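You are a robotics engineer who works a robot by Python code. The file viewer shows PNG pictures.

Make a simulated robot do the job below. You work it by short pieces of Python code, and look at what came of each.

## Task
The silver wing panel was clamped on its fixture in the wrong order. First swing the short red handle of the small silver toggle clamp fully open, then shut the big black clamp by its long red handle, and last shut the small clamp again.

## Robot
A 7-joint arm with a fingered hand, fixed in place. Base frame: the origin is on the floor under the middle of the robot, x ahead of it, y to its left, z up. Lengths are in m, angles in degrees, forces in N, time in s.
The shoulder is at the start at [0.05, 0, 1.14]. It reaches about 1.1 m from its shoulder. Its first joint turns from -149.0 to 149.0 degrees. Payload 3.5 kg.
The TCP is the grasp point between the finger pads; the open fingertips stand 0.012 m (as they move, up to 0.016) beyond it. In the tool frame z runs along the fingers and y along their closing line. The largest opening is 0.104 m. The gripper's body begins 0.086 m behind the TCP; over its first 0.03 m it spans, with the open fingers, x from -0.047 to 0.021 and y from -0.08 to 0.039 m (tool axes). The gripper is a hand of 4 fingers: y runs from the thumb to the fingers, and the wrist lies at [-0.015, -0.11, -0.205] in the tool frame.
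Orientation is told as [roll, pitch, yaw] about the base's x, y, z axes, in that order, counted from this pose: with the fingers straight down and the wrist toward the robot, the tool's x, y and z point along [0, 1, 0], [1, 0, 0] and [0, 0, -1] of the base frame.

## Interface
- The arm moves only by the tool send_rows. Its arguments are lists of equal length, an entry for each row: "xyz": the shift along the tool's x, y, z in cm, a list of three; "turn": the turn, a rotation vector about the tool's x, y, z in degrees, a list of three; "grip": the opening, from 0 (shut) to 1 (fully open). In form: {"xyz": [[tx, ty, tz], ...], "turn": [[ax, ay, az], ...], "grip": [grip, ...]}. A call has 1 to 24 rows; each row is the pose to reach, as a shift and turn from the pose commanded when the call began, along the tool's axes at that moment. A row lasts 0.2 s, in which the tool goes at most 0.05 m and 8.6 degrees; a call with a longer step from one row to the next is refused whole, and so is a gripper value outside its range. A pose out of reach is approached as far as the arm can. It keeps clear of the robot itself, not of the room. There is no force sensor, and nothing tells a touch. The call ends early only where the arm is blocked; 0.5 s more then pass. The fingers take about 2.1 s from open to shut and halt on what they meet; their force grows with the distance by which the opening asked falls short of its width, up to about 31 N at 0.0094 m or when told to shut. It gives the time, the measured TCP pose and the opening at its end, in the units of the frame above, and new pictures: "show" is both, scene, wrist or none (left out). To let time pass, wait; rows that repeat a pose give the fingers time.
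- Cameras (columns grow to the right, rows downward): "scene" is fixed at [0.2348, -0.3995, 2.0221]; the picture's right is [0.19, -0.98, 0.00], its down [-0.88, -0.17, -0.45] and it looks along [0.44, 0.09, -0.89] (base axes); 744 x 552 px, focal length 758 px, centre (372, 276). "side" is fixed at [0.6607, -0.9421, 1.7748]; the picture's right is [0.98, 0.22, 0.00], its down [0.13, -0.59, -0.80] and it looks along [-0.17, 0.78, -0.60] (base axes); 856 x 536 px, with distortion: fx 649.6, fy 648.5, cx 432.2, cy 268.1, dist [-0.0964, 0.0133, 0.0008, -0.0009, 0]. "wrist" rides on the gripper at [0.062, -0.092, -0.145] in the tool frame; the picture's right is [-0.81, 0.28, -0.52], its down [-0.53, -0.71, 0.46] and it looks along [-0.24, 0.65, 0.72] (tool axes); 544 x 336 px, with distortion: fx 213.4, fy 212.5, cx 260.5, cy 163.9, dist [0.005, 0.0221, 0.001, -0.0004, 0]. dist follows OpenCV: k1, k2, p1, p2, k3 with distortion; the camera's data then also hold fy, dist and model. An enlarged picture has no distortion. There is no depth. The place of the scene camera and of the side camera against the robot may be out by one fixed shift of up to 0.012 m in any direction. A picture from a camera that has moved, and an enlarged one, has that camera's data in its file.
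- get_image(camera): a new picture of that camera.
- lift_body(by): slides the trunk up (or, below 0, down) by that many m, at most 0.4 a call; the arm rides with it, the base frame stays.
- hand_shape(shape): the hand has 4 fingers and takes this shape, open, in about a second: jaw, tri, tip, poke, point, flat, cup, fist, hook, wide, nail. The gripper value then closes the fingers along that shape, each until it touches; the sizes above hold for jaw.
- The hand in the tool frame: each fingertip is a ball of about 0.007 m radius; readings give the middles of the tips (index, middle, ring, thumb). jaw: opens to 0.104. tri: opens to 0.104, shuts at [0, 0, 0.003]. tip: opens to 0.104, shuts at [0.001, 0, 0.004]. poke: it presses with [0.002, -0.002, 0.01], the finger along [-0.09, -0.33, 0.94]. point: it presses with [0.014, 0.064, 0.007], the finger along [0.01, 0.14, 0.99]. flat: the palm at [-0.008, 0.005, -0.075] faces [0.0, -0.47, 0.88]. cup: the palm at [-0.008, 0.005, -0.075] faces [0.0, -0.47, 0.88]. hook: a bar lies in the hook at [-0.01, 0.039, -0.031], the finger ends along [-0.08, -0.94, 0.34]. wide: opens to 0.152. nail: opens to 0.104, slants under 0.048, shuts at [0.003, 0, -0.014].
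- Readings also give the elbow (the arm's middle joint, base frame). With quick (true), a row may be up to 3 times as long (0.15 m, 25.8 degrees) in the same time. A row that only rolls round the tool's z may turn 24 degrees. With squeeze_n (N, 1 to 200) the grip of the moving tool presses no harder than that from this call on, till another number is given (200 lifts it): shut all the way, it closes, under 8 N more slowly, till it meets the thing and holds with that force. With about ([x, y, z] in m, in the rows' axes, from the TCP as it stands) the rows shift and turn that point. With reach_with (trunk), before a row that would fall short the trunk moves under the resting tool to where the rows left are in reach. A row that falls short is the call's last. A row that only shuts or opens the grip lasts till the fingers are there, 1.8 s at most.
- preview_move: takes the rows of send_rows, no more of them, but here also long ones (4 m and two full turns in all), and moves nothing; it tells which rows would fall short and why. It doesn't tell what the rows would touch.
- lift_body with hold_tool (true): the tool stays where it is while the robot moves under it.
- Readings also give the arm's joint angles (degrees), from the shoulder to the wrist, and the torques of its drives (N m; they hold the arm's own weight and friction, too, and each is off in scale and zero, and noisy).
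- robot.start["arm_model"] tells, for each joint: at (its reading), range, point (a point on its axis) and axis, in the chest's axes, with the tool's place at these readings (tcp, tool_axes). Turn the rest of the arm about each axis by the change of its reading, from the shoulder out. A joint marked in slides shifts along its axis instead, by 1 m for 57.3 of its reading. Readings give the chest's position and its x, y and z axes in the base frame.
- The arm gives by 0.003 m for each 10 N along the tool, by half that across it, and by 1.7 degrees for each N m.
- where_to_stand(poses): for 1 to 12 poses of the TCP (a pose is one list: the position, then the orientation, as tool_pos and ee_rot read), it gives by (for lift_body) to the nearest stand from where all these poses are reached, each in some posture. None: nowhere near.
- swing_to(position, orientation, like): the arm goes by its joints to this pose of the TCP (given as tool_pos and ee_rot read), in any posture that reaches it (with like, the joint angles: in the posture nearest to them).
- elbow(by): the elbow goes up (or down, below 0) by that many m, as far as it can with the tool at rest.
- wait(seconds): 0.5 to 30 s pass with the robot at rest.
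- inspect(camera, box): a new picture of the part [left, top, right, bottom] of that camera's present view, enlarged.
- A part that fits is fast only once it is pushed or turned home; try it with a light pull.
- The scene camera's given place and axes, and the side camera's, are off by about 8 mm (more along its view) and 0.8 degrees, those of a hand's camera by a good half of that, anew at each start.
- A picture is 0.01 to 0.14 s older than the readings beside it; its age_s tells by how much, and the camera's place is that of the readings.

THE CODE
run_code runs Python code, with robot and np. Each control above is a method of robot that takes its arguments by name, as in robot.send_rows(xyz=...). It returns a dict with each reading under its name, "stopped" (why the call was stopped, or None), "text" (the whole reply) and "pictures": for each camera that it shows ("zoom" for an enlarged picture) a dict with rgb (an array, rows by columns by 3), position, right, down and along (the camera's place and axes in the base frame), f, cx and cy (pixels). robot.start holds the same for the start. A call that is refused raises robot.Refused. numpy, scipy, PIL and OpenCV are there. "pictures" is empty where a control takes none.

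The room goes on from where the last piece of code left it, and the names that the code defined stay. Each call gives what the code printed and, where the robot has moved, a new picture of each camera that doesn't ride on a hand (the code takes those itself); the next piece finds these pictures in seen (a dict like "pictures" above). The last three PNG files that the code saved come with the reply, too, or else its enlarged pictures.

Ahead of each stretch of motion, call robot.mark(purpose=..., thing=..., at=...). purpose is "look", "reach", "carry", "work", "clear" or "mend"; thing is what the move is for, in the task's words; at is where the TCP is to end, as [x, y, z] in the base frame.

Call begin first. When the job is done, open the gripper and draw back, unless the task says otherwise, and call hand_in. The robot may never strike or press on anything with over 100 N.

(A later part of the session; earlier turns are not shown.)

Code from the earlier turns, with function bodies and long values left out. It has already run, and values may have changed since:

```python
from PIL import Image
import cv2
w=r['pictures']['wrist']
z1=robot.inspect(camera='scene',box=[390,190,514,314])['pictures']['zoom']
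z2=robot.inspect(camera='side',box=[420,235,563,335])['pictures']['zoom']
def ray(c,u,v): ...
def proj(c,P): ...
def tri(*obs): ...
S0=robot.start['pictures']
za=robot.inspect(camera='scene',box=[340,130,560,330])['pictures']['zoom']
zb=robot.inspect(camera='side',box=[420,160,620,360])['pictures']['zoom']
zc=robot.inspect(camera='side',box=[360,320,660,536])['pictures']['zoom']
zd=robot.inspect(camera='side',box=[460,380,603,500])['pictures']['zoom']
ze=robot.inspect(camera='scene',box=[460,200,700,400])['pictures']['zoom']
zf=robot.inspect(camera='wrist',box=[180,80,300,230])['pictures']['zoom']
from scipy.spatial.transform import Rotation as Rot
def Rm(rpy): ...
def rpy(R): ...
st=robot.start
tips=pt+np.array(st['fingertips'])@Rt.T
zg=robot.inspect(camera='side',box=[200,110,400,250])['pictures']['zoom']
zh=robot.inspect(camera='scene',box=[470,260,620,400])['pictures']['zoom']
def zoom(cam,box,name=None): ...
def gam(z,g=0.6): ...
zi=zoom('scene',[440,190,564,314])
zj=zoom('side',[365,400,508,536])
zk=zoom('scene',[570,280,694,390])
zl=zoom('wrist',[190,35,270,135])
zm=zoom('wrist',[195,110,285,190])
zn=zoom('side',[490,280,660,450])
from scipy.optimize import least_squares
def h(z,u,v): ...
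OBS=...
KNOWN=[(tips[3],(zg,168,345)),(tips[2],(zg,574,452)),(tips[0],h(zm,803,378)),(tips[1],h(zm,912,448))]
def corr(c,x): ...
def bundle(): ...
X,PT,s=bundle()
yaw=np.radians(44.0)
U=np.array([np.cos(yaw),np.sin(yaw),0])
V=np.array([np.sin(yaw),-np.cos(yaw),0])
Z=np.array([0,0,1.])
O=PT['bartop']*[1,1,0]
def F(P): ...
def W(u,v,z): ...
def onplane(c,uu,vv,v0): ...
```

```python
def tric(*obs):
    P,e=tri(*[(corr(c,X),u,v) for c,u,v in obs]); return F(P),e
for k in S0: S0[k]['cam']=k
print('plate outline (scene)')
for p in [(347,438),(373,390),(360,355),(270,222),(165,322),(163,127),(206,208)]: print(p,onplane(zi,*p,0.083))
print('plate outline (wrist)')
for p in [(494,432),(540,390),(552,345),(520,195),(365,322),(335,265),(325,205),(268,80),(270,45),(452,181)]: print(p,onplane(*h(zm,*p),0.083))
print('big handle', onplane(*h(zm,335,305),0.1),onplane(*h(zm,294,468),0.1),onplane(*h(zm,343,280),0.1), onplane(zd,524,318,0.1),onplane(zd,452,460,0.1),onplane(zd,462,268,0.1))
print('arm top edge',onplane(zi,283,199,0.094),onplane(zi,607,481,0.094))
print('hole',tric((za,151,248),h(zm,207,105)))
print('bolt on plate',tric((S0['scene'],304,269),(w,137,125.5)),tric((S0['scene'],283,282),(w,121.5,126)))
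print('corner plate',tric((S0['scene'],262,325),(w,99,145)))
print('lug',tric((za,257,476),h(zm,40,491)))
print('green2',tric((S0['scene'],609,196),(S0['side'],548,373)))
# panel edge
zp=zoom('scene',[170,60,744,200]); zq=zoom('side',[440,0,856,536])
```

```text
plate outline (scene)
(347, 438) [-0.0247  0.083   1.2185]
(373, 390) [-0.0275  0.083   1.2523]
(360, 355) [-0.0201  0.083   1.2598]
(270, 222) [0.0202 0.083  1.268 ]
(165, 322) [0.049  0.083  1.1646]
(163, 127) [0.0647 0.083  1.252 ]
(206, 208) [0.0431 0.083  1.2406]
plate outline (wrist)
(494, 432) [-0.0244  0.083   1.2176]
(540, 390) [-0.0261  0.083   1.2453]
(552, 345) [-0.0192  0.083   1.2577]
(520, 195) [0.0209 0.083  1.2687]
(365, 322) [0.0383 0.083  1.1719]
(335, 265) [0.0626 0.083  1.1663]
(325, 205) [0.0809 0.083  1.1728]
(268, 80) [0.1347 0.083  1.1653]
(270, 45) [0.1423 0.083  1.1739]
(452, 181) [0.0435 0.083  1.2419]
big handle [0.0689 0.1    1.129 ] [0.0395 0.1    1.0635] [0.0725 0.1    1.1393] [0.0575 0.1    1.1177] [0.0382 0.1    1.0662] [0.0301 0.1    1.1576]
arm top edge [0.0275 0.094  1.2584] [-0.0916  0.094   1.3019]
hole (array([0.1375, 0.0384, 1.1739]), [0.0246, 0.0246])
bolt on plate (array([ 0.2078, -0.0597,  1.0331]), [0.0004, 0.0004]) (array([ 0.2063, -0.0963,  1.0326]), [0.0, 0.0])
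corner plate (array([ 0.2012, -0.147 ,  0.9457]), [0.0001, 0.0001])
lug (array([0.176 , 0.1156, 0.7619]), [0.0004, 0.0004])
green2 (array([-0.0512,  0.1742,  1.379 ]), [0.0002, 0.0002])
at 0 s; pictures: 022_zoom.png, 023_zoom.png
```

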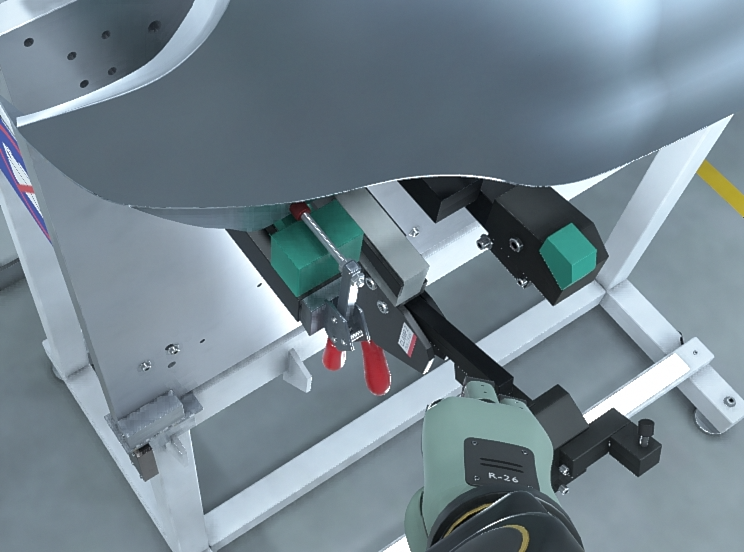

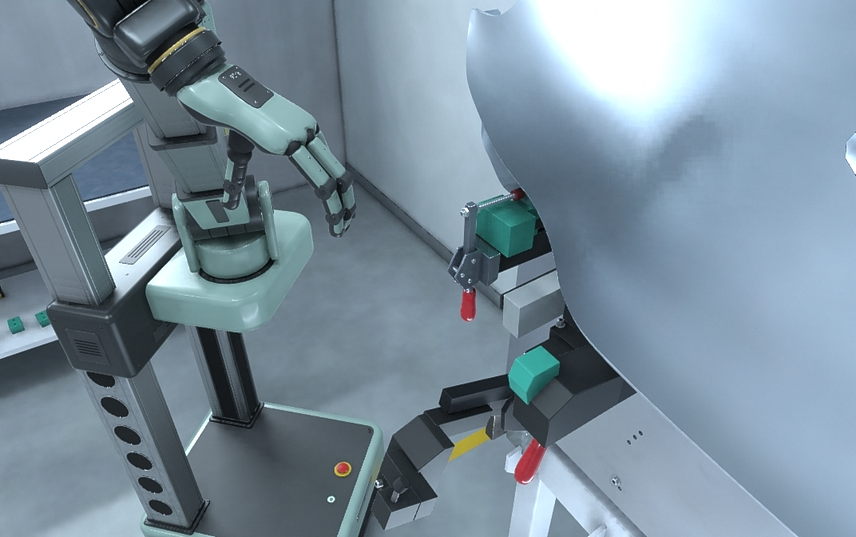

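```python
# panel edge by matching curves
sc_edge=[(183,97),(200,116),(225,140),(250,153),(280,161),(320,163),(360,160),(400,155),(440,147),(480,138),(520,135),(560,140),(600,142),(640,135),(700,110)]
sd_edge=np.array([(484,0),(478,25),(477,50),(481,80),(492,112),(510,143),(535,180),(553,208),(566,240),(573,275),(585,310),(610,350),(655,395),(730,470),(805,535)],float)
t=np.linspace(0,len(sd_edge)-1,300); sde=np.stack([np.interp(t,np.arange(len(sd_edge)),sd_edge[:,i]) for i in (0,1)],1)
for p in sc_edge:
    best=min((tric((S0['scene'],*p),(S0['side'],*q)) for q in sde),key=lambda a:a[1][0]); print(p,best)

from scipy.spatial.transform import Slerp
CMD=[np.array(st['tool_pos'],float),Rm(st['ee_rot'])]
def rows(poses):
    p0,Rc=CMD
    xyz=[(Rc.T@(p-p0)*100).tolist() for p,R,g in poses]
    turn=[Rot.from_matrix(Rc.T@R).as_rotvec(degrees=True).tolist() for p,R,g in poses]
    return dict(xyz=xyz,turn=turn,grip=[float(g) for p,R,g in poses])
def rep(r):
    print({k:r[k] for k in ['t','stopped','tool_pos','ee_rot','grip_width','joint angles','joint torques','fingertips','chest position'] if k in r})
    print('F',F(r['tool_pos']),'err',F(r['tool_pos'])-F(CMD[0]),'rot err',Rot.from_matrix(CMD[1].T@Rm(r['ee_rot'])).as_rotvec(degrees=True))
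def go(poses,**k):
    r=robot.send_rows(**rows(poses),**k)
    CMD[0],CMD[1]=poses[-1][0].copy(),poses[-1][1].copy()
    rep(r)
    if r['stopped']: print(r['text'])
    return r
def Rth(th):
    t=np.radians(th); y=U*np.cos(t)-Z*np.sin(t); return np.stack([np.cross(y,V),y,V],1)
def ease(n): 
    s=np.arange(1,n+1)/n; return 0.5*s+0.5*(3*s**2-2*s**3)
def bez(pts,s):
    pts=[np.array(p,float) for p in pts]
    while len(pts)>1: pts=[a*(1-s)+b*s for a,b in zip(pts[:-1],pts[1:])]
    return pts[0]
def path(ctrl,R1,g0,g1,n):
    sl=Slerp([0,1],Rot.from_matrix([CMD[1],R1]))
    return [(bez([CMD[0]]+ctrl,s),sl(min(s,1)).as_matrix(),g0+(g1-g0)*s) for s in ease(n)]
print(F(CMD[0]),Rot.from_matrix(CMD[1].T@Rth(0)).magnitude()*57.3)
P1=path([W(-0.07,-0.085,1.32),W(0.0056,-0.05,1.293)],Rth(0),1,0.45,16)
for p,R,g in P1: 
    wr=p+R@[-0.015,-0.11,-0.205]; print(F(p),F(wr),np.linalg.norm(wr-[0.05,0,1.14]))
print(robot.preview_move(**rows(P1))['text'])
```

```text
(183, 97) (array([ 0.1143, -0.1657,  1.5828]), [0.0008, 0.0008])
(200, 116) (array([ 0.1052, -0.1599,  1.5678]), [0.0, 0.0])
(225, 140) (array([ 0.095 , -0.1494,  1.5418]), [0.0001, 0.0001])
(250, 153) (array([ 0.0878, -0.1345,  1.5217]), [0.0001, 0.0001])
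(280, 161) (array([ 0.0794, -0.1137,  1.5049]), [0.0, 0.0])
(320, 163) (array([ 0.069 , -0.0825,  1.4901]), [0.0, 0.0])
(360, 160) (array([ 0.0663, -0.0446,  1.4685]), [0.0, 0.0])
(400, 155) (array([0.3121, 0.1784, 1.0122]), [0.0, 0.0])
(440, 147) (array([0.0601, 0.0409, 1.431 ]), [0.0, 0.0])
(480, 138) (array([0.004 , 0.0338, 1.5145]), [0.0, 0.0])
(520, 135) (array([0.0156, 0.0959, 1.4602]), [0.0, 0.0])
(560, 140) (array([-0.0014,  0.1331,  1.4452]), [0.0001, 0.0001])
(600, 142) (array([-0.0025,  0.198 ,  1.3951]), [0.0, 0.0])
(640, 135) (array([-0.0369,  0.2005,  1.4443]), [0.0002, 0.0002])
(700, 110) (array([-0.0748,  0.2006,  1.521 ]), [0.0001, 0.0001])
[-0.1738 -0.0654  1.4572] 98.12601799989099
[-0.1662 -0.0668  1.4472] [-0.2532 -0.1412  1.6503] 0.7344835054473436
[-0.1566 -0.0683  1.4349] [-0.2401 -0.1545  1.6348] 0.7121588990098323
[-0.1453 -0.0698  1.421 ] [-0.2253 -0.1697  1.6158] 0.6859524400999994
[-0.1328 -0.0711  1.406 ] [-0.2096 -0.186   1.5937] 0.6568251157111569
[-0.1194 -0.072   1.3907] [-0.1937 -0.2026  1.5689] 0.625834434334562
[-0.1054 -0.0724  1.3755] [-0.1782 -0.2187  1.5418] 0.594124247799411
[-0.0912 -0.0722  1.361 ] [-0.1637 -0.2333  1.5132] 0.5628939106566154
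[-0.0771 -0.0713  1.3476] [-0.1507 -0.2457  1.4836] 0.533343039191912
[-0.0633 -0.0698  1.3354] [-0.1393 -0.2555  1.4541] 0.5065901980400667
[-0.05   -0.0677  1.3248] [-0.1298 -0.2623  1.4255] 0.4835692241508633
[-0.0377 -0.065   1.3159] [-0.1221 -0.266   1.3985] 0.4649170792707689
[-0.0263 -0.062   1.3085] [-0.116  -0.267   1.3738] 0.4508797924805143
[-0.0161 -0.0587  1.3027] [-0.1115 -0.2656  1.3521] 0.4412697359008609
[-0.0073 -0.0555  1.2983] [-0.1082 -0.2626  1.3338] 0.43549820867235467
[-0.     -0.0525  1.2951] [-0.1059 -0.2588  1.319 ] 0.4326824428235587
[ 0.0056 -0.05    1.293 ] [-0.1044 -0.255   1.308 ] 0.43180122111498515
every row is in reach
fingertips at the last pose, as now bent (base frame): [[0.605, -0.308, 1.287], [0.606, -0.308, 1.304], [0.603, -0.306, 1.321], [0.52, -0.389, 1.293]]
at 0 s; pictures: scene, side
```

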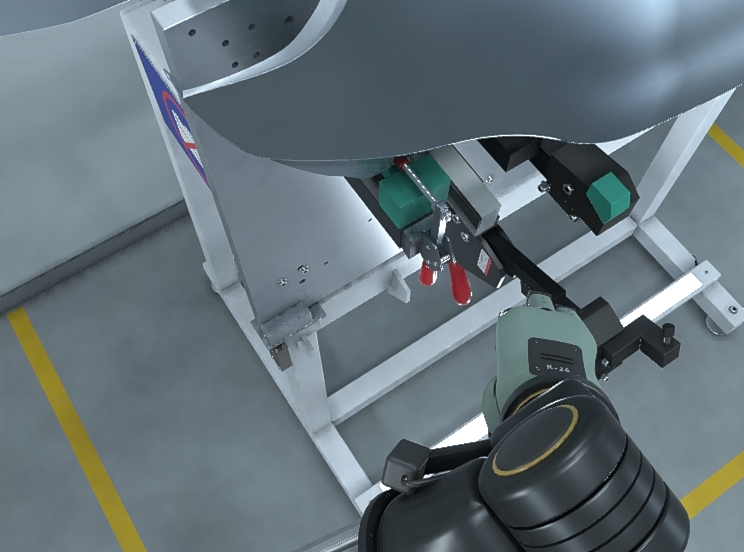

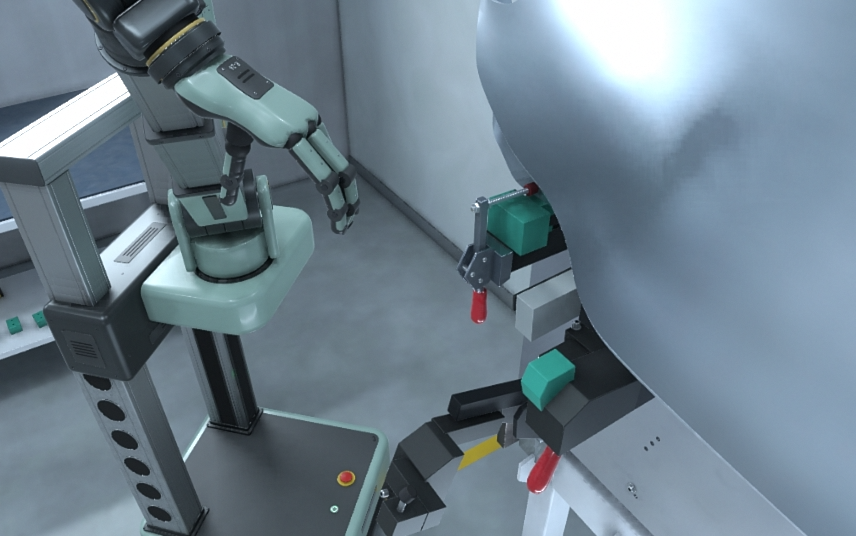

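```python
robot.mark(purpose='reach',thing='short red handle of the small silver toggle clamp',at=W(0.0056,0.002,1.293).tolist())
r=go(P1,show='wrist')
r1=r; w1=r['pictures']['wrist']; w1['cam']='wrist'
def showw(c,name='w.png',pts=None,g=.8,k=2):
    im=cv2.resize(gam(c,g),None,fx=k,fy=k,interpolation=cv2.INTER_CUBIC)
    if pts is not None:
        for p in proj(corr(c,X),np.array(pts)): cv2.circle(im,(int(round(p[0]*k+(k-1)/2)),int(round(p[1]*k+(k-1)/2))),3,(255,255,0),-1)
    Image.fromarray(im).save(name)
def tipsW(r): return np.array(r['tool_pos'])+np.array(r['fingertips'])@Rm(r['ee_rot']).T
w1=robot.get_image(camera='wrist')['pictures']['wrist']; w1['cam']='wrist'
showw(w1,pts=[PT[n] for n in PT]+list(tipsW(r)))
```

```text
{'t': 4.6, 'stopped': None, 'tool_pos': [0.5609, -0.3485, 1.2931], 'ee_rot': [-90.2, 0.2, 43.8], 'grip_width': 0.0472, 'joint angles': [43.5, 112.8, 1.8, 0.1, 60.2, -40.4, -143.3], 'joint torques': [-0.49, 12.33, 14.9, 9.86, 0.46, 0.78, -0.06], 'fingertips': [[0.0061, 0.0304, 0.0042], [-0.0111, 0.0313, 0.0042], [-0.027, 0.0315, 0.0], [0.0001, -0.0309, 0.0032]], 'chest position': [-0.0011, 0.0, 1.1385]}
F [ 0.0051 -0.0469  1.2931] err [-0.0005  0.0031  0.0001] rot err [ 0.1997 -0.1997 -0.2003]
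at 5 s; pictures: scene, side, w.png
```

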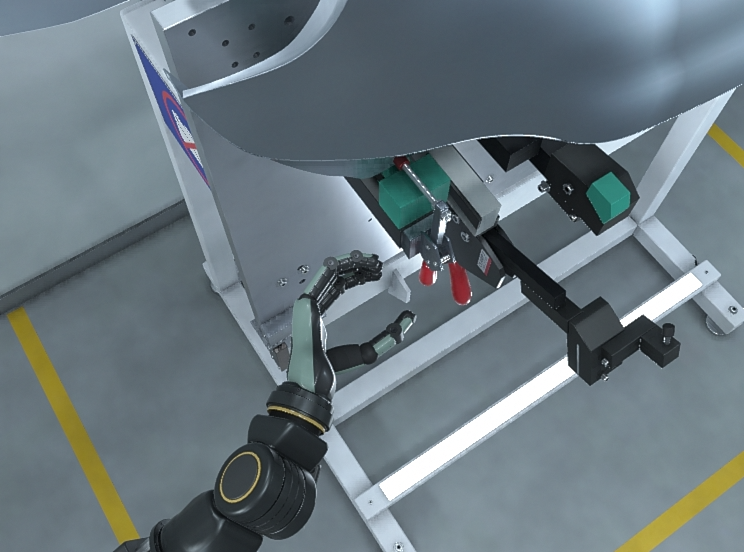

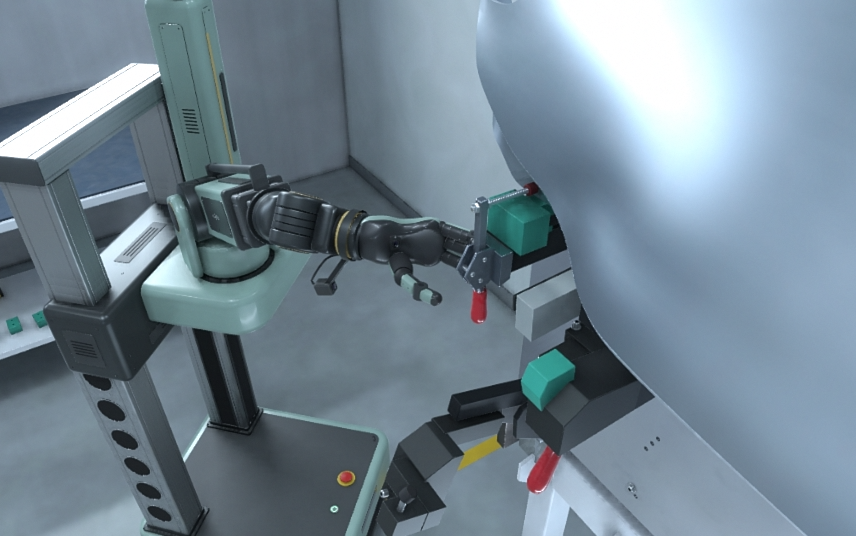

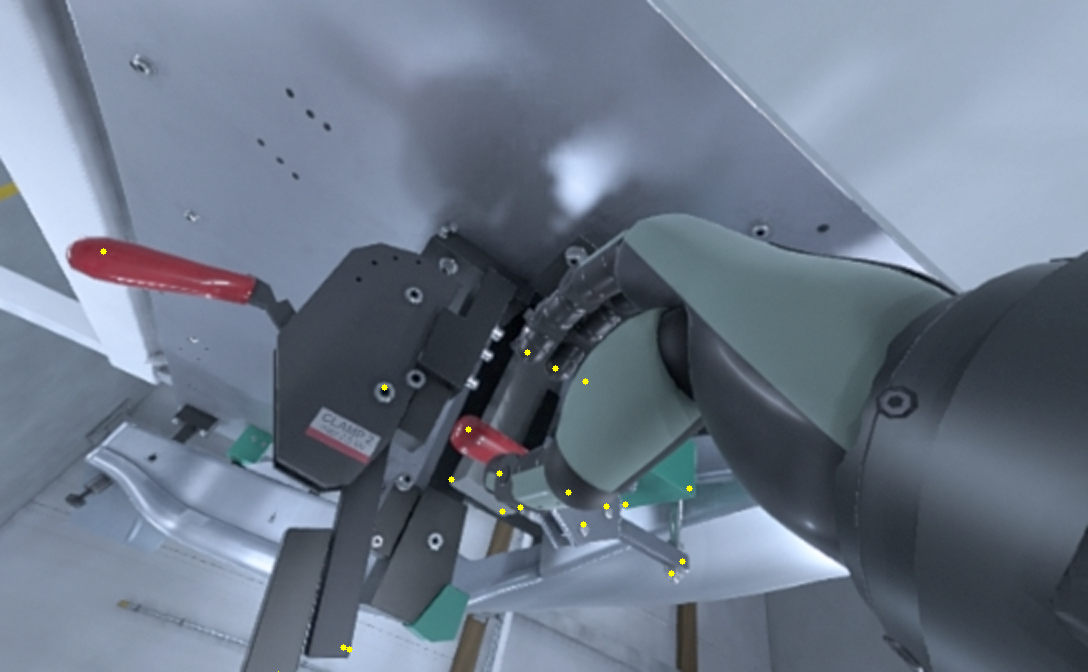

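```python
def zw(box,name,g=.6):
    z=zoom('wrist',box); Image.fromarray(cv2.resize(gam(z,g),None,fx=2,fy=2,interpolation=cv2.INTER_CUBIC)).save(name); return z
w1a=zw([25,100,185,200],'a.png')
w1b=zw([125,110,265,260],'b.png')
w1c=zw([215,160,355,300],'c.png')
```

```text
at 5 s; pictures: a.png, b.png, c.png
```

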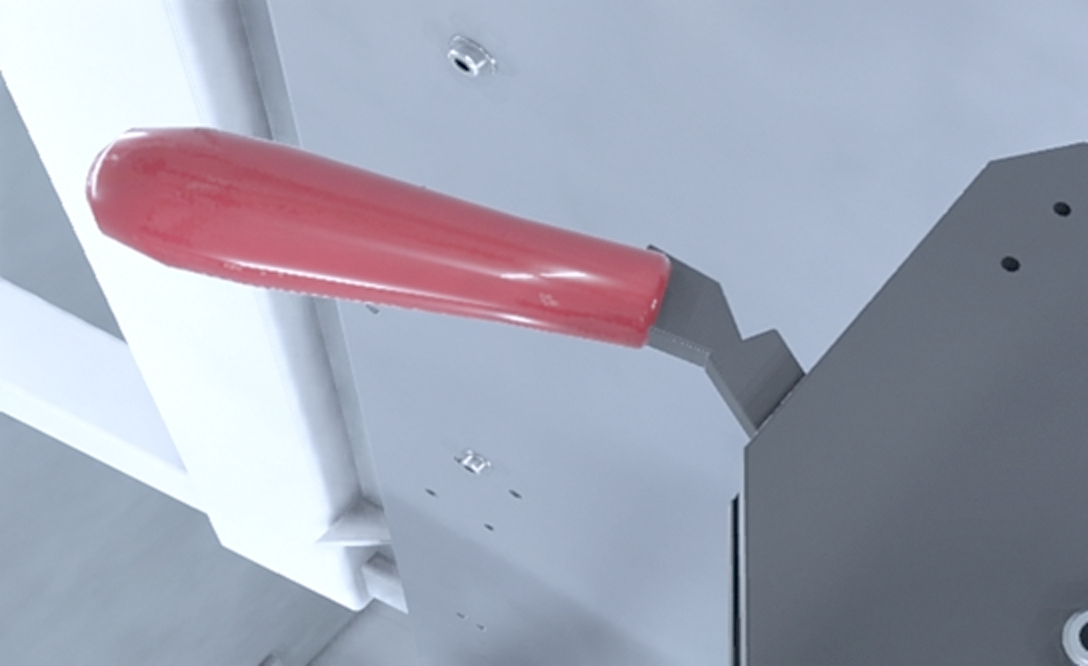

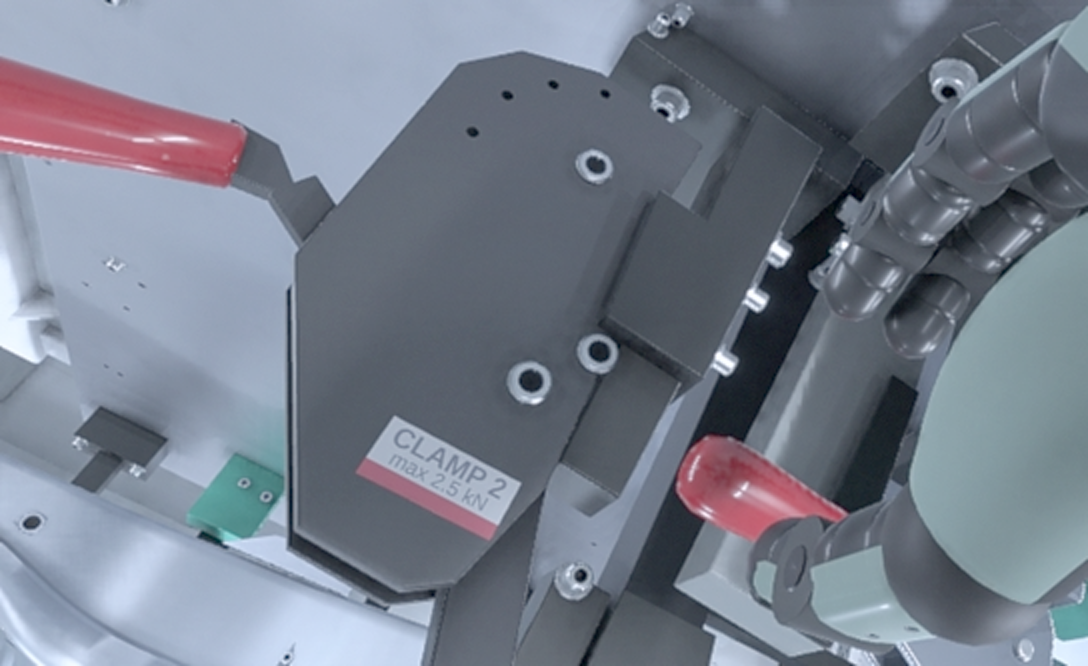

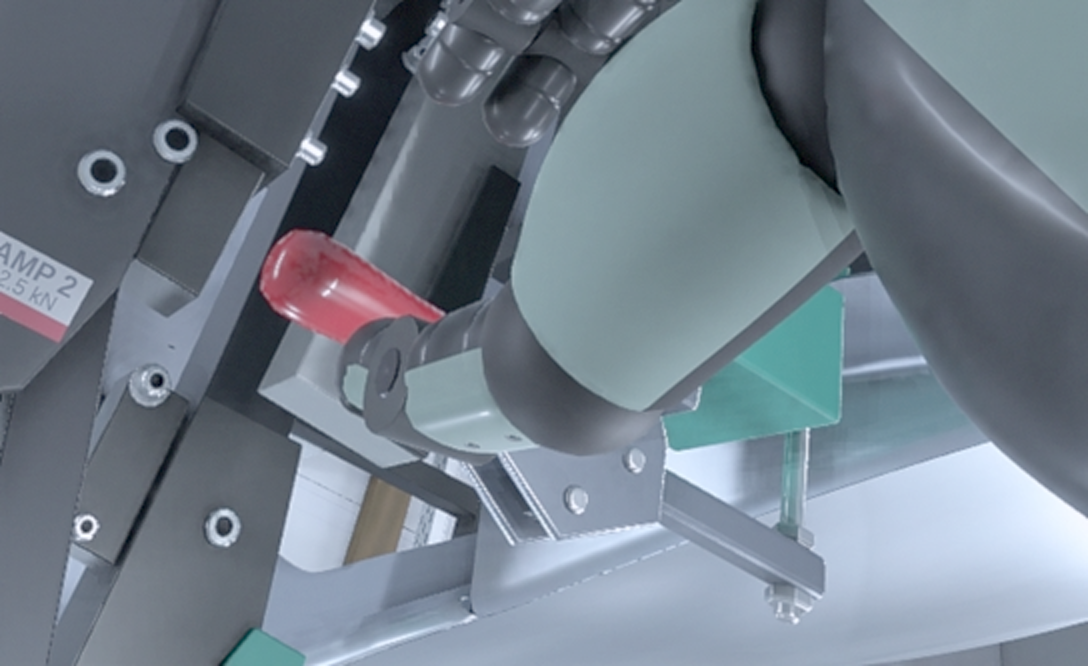

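```python
s1=zoom('scene',[345,235,469,335]); d1=zoom('side',[380,225,523,330])
for z,n in((s1,'a.png'),(d1,'b.png')):
    im=gam(z,.7).copy()
    for p in proj(corr(z,X),tipsW(r1)): cv2.circle(im,(int(p[0]),int(p[1])),3,(255,255,0),-1)
    Image.fromarray(im).save(n); print(proj(corr(z,X),tipsW(r1)))
```

```text
[[218.9547 225.0417]
 [216.6865 182.1114]
 [197.6179 154.092 ]
 [389.0751 458.0508]]
[[567.767  321.1088]
 [574.2923 261.168 ]
 [567.6936 195.9763]
 [342.1576 384.9171]]
at 5 s; pictures: a.png, b.png
```

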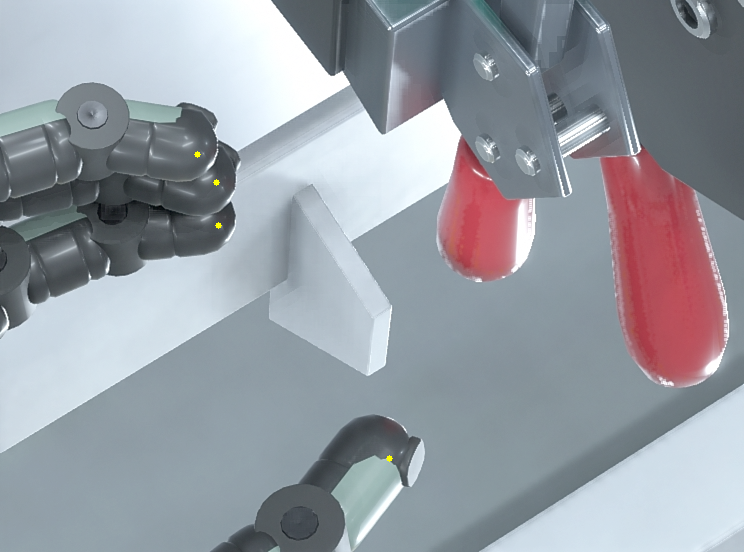

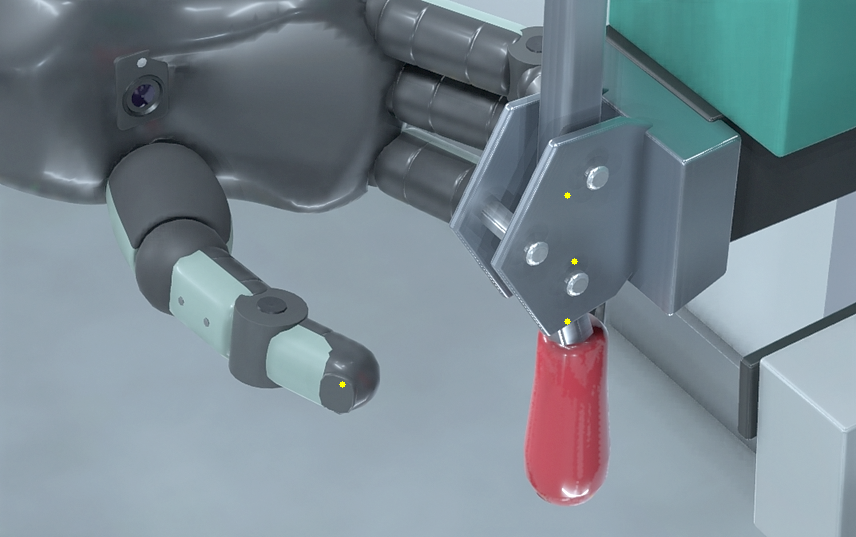

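```python
OBS['sball'].append(h(w1c,307,277)); OBS['bolt2'].append(h(w1b,528,382))
OBS['bolt1']=[(z1,386,127),h(w1b,597,353)]
OBS['pinS_L']+= [h(w1c,576,500)]; OBS['pinA_L']+=[h(w1c,634,459)]
OBS['g_nl'].append(h(w1c,837,423)); OBS['nut'].append(h(w1c,790,615)); OBS['grey_br'].append(h(w1c,260,391))
OBS['tipL']=[(zi,347,438),h(zm,494,432),h(w1b,296,528)]
OBS['lab1']=[(zi,281,261),h(zm,513,240),h(w1b,521,482)]
OBS['lab2']=[(zi,262,334),h(zm,450,317),h(w1b,394,416)]
OBS['lab3']=[(zi,303,382),h(zm,472,370),h(w1b,356,471)]
t1=tipsW(r1)
KNOWN+=[(t1[0],(s1,205,225)),(t1[2],(s1,184,149)),(t1[3],(s1,378,450)),(t1[3],(d1,346,376)),(t1[0],h(w1b,857,289)),(t1[1],h(w1b,917,327))]
X,PT,s=bundle()
print(X.reshape(6,3),s.cost)
for n in PT: print(n,F(PT[n]),[np.round(proj(corr(c,X),PT[n])[0]-[u,v],1).tolist() for c,u,v in OBS[n]])
for P,(c,u,v) in KNOWN: print(c['cam'],proj(corr(c,X),P)[0]-[u,v])
```

```text
[[-0.0063  0.0065  0.0045]
 [-0.0034  0.0005 -0.0051]
 [ 0.0016  0.0013  0.0169]
 [ 0.0043  0.0001 -0.0026]
 [-0.0033  0.0001 -0.0059]
 [-0.0027  0.0041  0.001 ]] 28.35217988795652
bartop [-0.0022 -0.0005  1.4414] [[3.8, 5.7], [0.8, -0.4], [-0.8, -0.6]]
nut [-0.0116  0.0002  1.434 ] [[-0.6, -0.1], [-0.3, -0.1], [-0.1, -0.5], [-0.5, 0.2]]
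g_nl [ 0.0266 -0.0244  1.4213] [[1.4, 1.8], [0.5, -0.5], [0.3, -0.9]]
g_nr [0.0275 0.0318 1.4216] [[-0.7, -3.0], [-1.0, 0.6], [0.3, 0.1]]
grey_nr [0.004  0.0854 1.3603] [[-0.3, -0.2], [0.2, -0.3], [0.1, 0.5]]
grey_nl [0.0029 0.0602 1.3605] [[-1.2, 0.8], [0.8, 0.2], [-2.1, -1.8]]
grey_br [0.0067 0.0856 1.3167] [[-1.0, -1.7], [-0.7, 1.8], [-0.3, -0.9], [0.2, 0.3]]
arm_r [-0.0924  0.1081  1.3028] [[-0.1, 0.5], [0.5, -0.2], [0.2, 0.3]]
arm_l [-0.0924  0.0932  1.3031] [[0.1, 0.3], [-0.2, 0.2], [-0.0, -0.7]]
b1 [-0.1123  0.1443  1.2839] [[0.2, 0.5], [0.2, -0.1]]
b2 [-0.1241  0.1446  1.2869] [[0.7, 2.7], [0.9, -0.4]]
b3 [-0.1535  0.145   1.276 ] [[-0.4, -1.0], [-0.4, 0.2]]
b4 [-0.1507  0.1753  1.2724] [[-0.0, -0.0], [-0.0, 0.0]]
b5 [-0.1986  0.1763  1.2893] [[-0.3, -0.7], [-0.3, 0.1]]
b6 [-0.1985  0.1531  1.2894] [[0.1, 0.2], [0.1, -0.0]]
pad [-0.1801  0.1676  1.3087] [[0.2, 0.4], [0.2, -0.1]]
sball [0.0033 0.0002 1.2895] [[-0.9, 0.0], [0.5, -2.5], [0.6, 0.4], [-0.5, 0.1]]
bball [0.0367 0.0988 1.0696] [[1.4, 1.7], [0.6, -0.3], [-0.7, -0.7]]
pinA_L [-0.001  -0.0099  1.374 ] [[-0.7, -0.3], [0.3, 0.3], [0.0, 0.0]]
pinH_L [-0.0049 -0.0102  1.3492] [[-0.4, -0.0], [0.2, 0.1]]
pinS_L [-0.0154 -0.0097  1.3608] [[0.3, -0.6], [-0.1, 0.6], [0.1, -0.1]]
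bolt2 [0.0389 0.0809 1.2468] [[0.5, 0.6], [0.4, 0.2], [0.2, -0.3]]
bolt1 [0.0587 0.08   1.2608] [[1.2, 0.6], [0.2, -0.3]]
tipL [-0.0247  0.0852  1.2155] [[0.8, -0.1], [-0.4, 0.9], [0.2, -0.1]]
lab1 [0.0114 0.0827 1.2598] [[-0.4, -1.0], [-0.6, 0.1], [-0.1, 0.3]]
lab2 [0.011  0.0824 1.2199] [[-1.2, -0.8], [0.1, 0.0], [-0.2, 0.2]]
lab3 [-0.0064  0.0832  1.2198] [[-0.7, -0.5], [0.2, 0.1], [-0.1, 0.1]]
side [-5.5269 -8.0172]
side [ 6.9428 -1.0294]
wrist [ 2.8977 -0.6841]
wrist [-2.4126 -0.147 ]
scene [ 2.6031 -3.8751]
scene [ 2.2453 -0.3586]
scene [1.7186 6.362 ]
side [2.4626 9.9854]
wrist [-5.7702  1.8585]
wrist [-4.2078  1.1776]
at 5 s; pictures: none, as the robot has not moved
```

```python
def rect(c,v0,ur,zr,name=None,ppm=3000,g=.6,grid=.02):
    us=np.arange(ur[0],ur[1],1/ppm); zs=np.arange(zr[1],zr[0],-1/ppm)
    UU,ZZ=np.meshgrid(us,zs); P=O+UU.reshape(-1,1)*U+v0*V+ZZ.reshape(-1,1)*Z
    cc=corr(c,X); Pm=P-cc['position']; Q=np.stack([Pm@cc['right'],Pm@cc['down'],Pm@cc['along']],1)
    x,y=Q[:,0]/Q[:,2],Q[:,1]/Q[:,2]
    if 'dist' in c:
        k1,k2,p1,p2,k3=c['dist']; r2=x*x+y*y; f=1+k1*r2+k2*r2*r2
        x,y=x*f+2*p1*x*y+p2*(r2+2*x*x),y*f+p1*(r2+2*y*y)+2*p2*x*y
    mx=(x*c['f']+c['cx']).reshape(UU.shape).astype(np.float32); my=(y*c.get('fy',c['f'])+c['cy']).reshape(UU.shape).astype(np.float32)
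    im=cv2.remap(gam(c,g),mx,my,cv2.INTER_CUBIC)
    for u in np.arange(np.ceil(ur[0]/grid)*grid,ur[1],grid):
        px=int((u-ur[0])*ppm); cv2.putText(im,'%.2f'%u,(px-15,12),0,.4,(255,255,0),1)
        for z in np.arange(np.ceil(zr[0]/grid)*grid,zr[1],grid):
            py=int((zr[1]-z)*ppm); cv2.drawMarker(im,(px,py),(255,255,0),cv2.MARKER_CROSS,5,1); cv2.putText(im,'%.2f'%z,(0,py+4),0,.4,(255,255,0),1)
    if name: Image.fromarray(im).save(name)
    return im
w1d=zoom('wrist',[20,90,300,336])
rect(w1d,0.083,(-0.12,0.22),(1.02,1.33),'a.png')
rect(w1d,0.1,(-0.12,0.22),(1.02,1.33),'b.png');
```

```text
at 5 s; pictures: a.png, b.png
```

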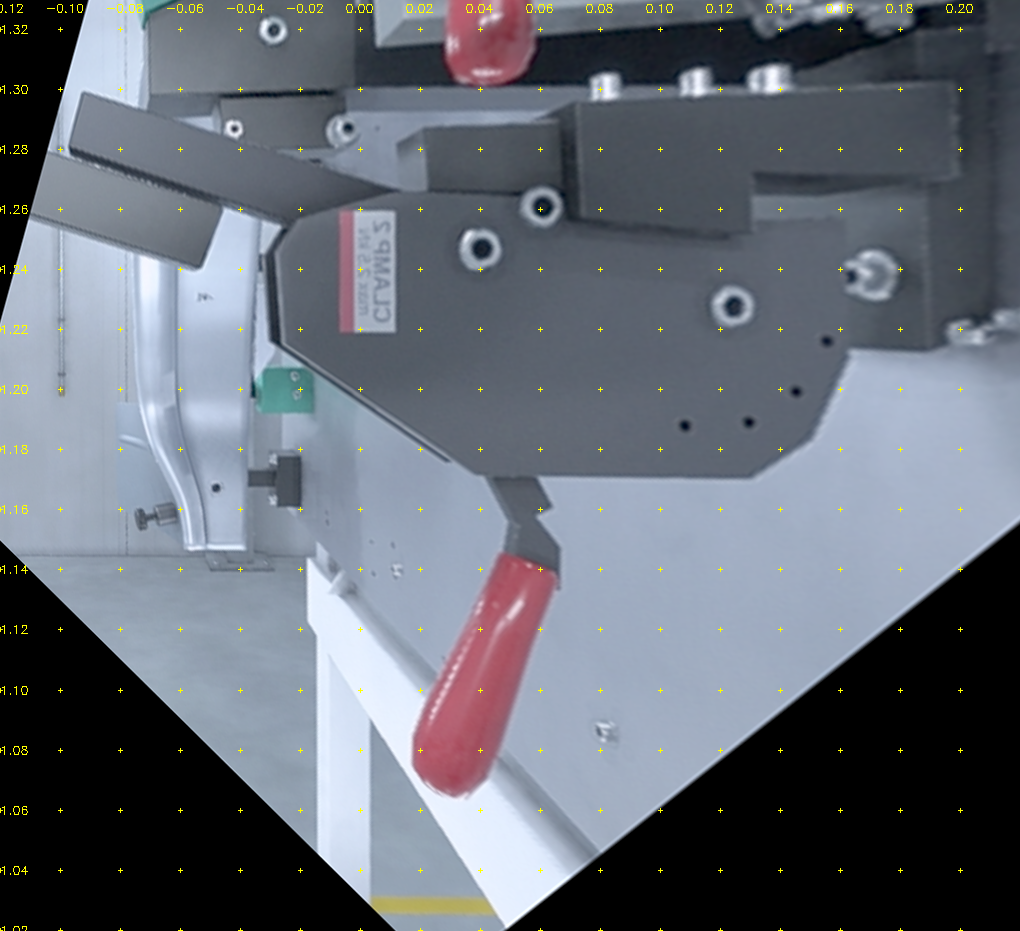

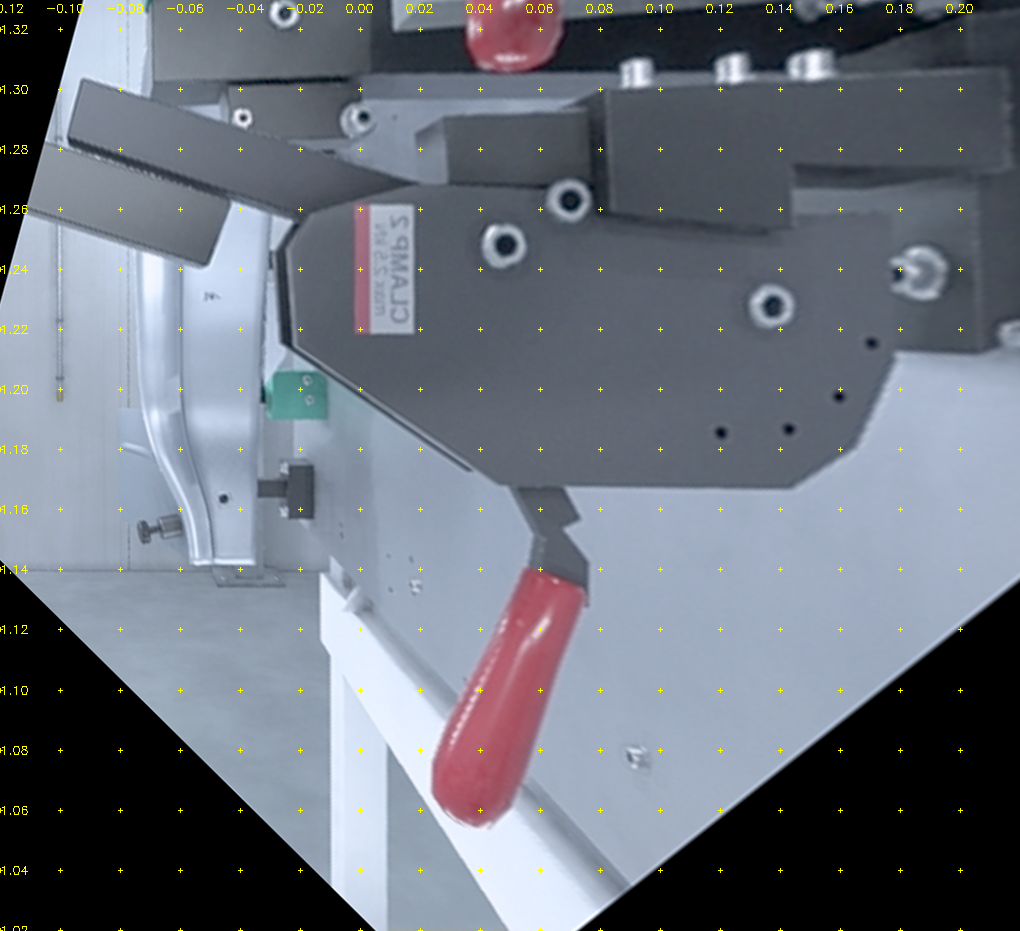

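```python
CMD[0]=CMD[0]+0.75*(np.array(r1['tool_pos'])-CMD[0])
G0=np.array([0.0035,0.002,1.2945]); Hs=np.array([-0.0049,1.3492])
P2=path([W(*G0)],Rth(0),0.45,0.33,5)
P2+=[(W(*G0),Rth(0),0.135)]
r2=go(P2)
s2=zoom('scene',[370,215,494,315],'a.png'); d2=zoom('side',[400,225,543,330],'b.png'); w2=zw([200,140,340,280],'c.png')
```

```text
{'t': 7.6, 'stopped': None, 'tool_pos': [0.5932, -0.3839, 1.2945], 'ee_rot': [-90.2, 0.2, 43.8], 'grip_width': 0.015, 'joint angles': [44.0, 110.7, 3.1, 1.5, 62.8, -39.8, -146.5], 'joint torques': [-1.68, 13.92, 12.1, 7.49, 0.61, 0.13, 0.02], 'fingertips': [[0.0061, 0.0128, 0.0022], [-0.0107, 0.0134, 0.0032], [-0.027, 0.0129, 0.0003], [-0.0005, -0.0132, 0.0036]], 'chest position': [-0.0012, -0.0003, 1.1385]}
F [0.0038 0.001  1.2945] err [ 0.0003 -0.001   0.    ] rot err [ 0.1997 -0.1997 -0.2003]
at 8 s; pictures: scene, side, a.png, b.png, c.png
```

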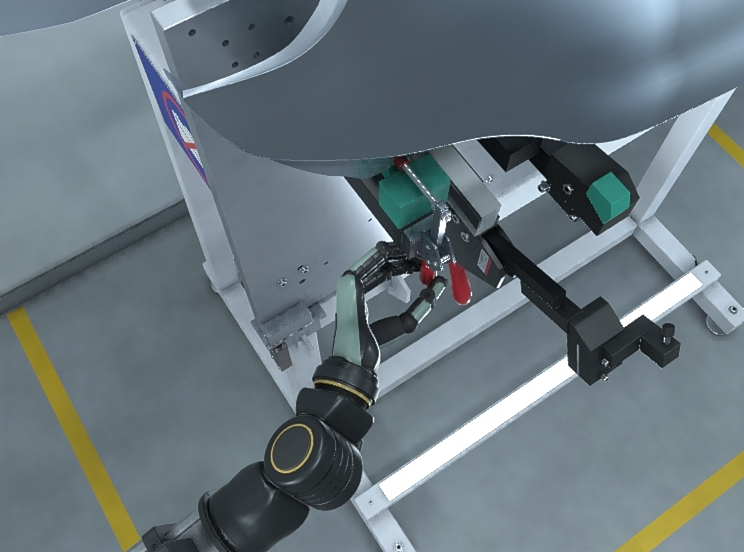

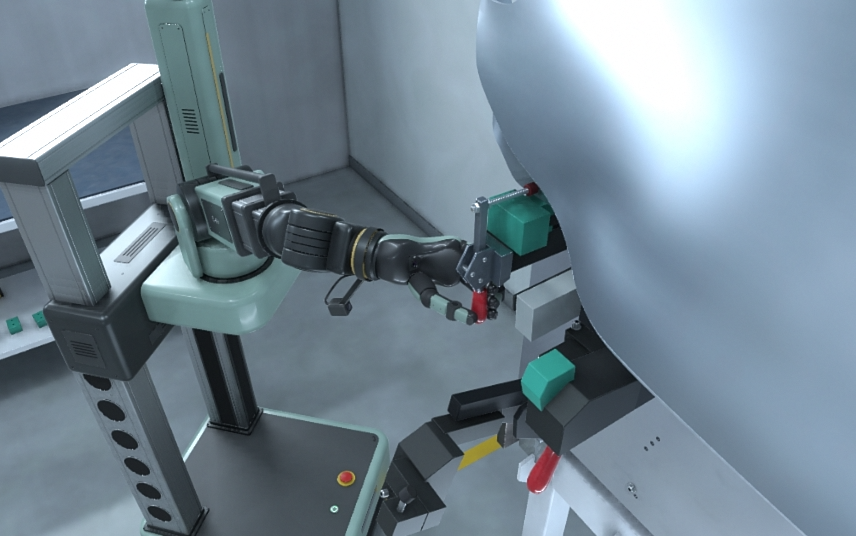

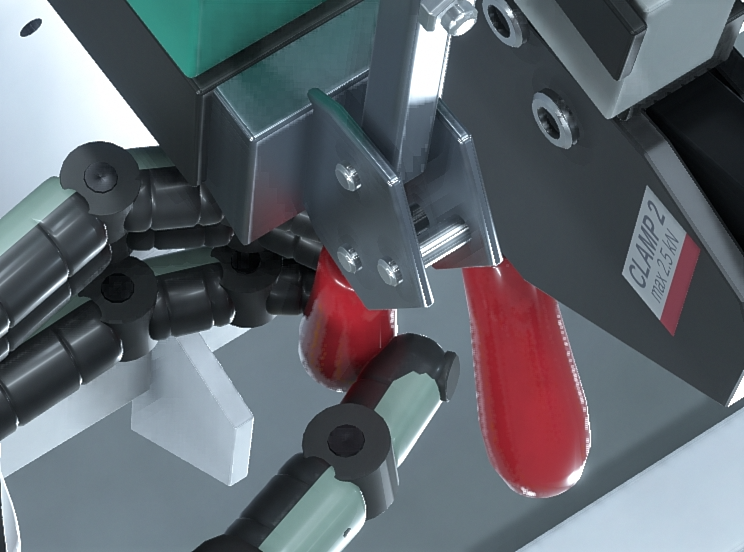

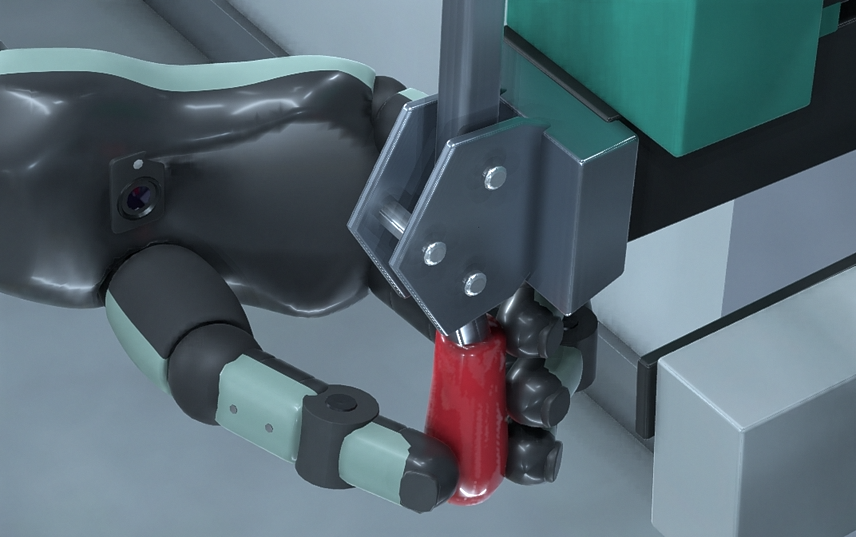

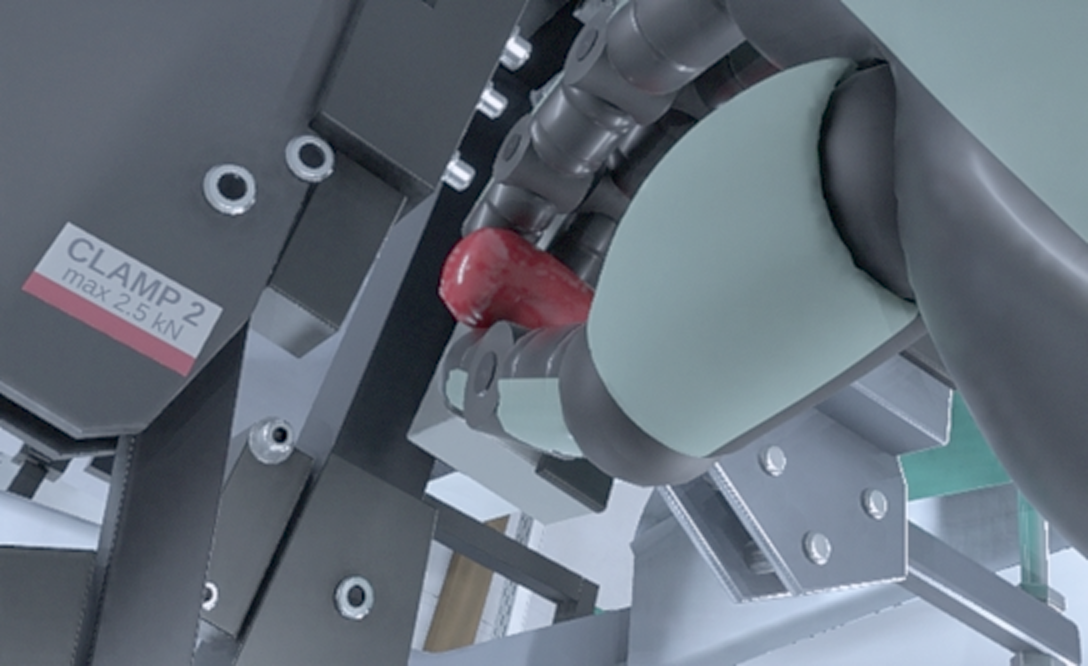

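```python
def arc(G,H,th,th0=0):
    t=np.radians(th-th0); du,dz=G[0]-H[0],G[2]-H[1]
    return np.array([H[0]+du*np.cos(t)+dz*np.sin(t),G[1],H[1]-du*np.sin(t)+dz*np.cos(t)])
robot.mark(purpose='work',thing='short red handle of the small silver toggle clamp',at=W(*arc(G0,Hs,70)).tolist())
P3=[(W(*arc(G0,Hs,t)),Rth(t),0.135) for t in 35*ease(8)]
r3=go(P3)
s3=zoom('scene',[370,215,494,315],'a.png'); d3=zoom('side',[400,190,543,330],'b.png'); w3=zw([200,140,380,336],'c.png')
```

```text
{'t': 9.8, 'stopped': None, 'tool_pos': [0.5715, -0.4055, 1.2981], 'ee_rot': [-90.1, 35.2, 44.2], 'grip_width': 0.0124, 'joint angles': [44.5, 117.5, 3.9, 2.3, 34.7, -56.1, -152.0], 'joint torques': [0.93, 16.95, 17.81, 12.12, 0.36, 1.7, -0.15], 'fingertips': [[0.0065, 0.014, 0.0039], [-0.0111, 0.0133, 0.0039], [-0.0275, 0.0143, -0.0005], [-0.0001, -0.0145, 0.0017]], 'chest position': [-0.0002, -0.0003, 1.14]}
F [-0.0269  0.0015  1.2981] err [ 0.0025 -0.0005 -0.0015] rot err [-0.1638 -0.215  -0.1999]
at 10 s; pictures: scene, side, a.png, b.png, c.png
```

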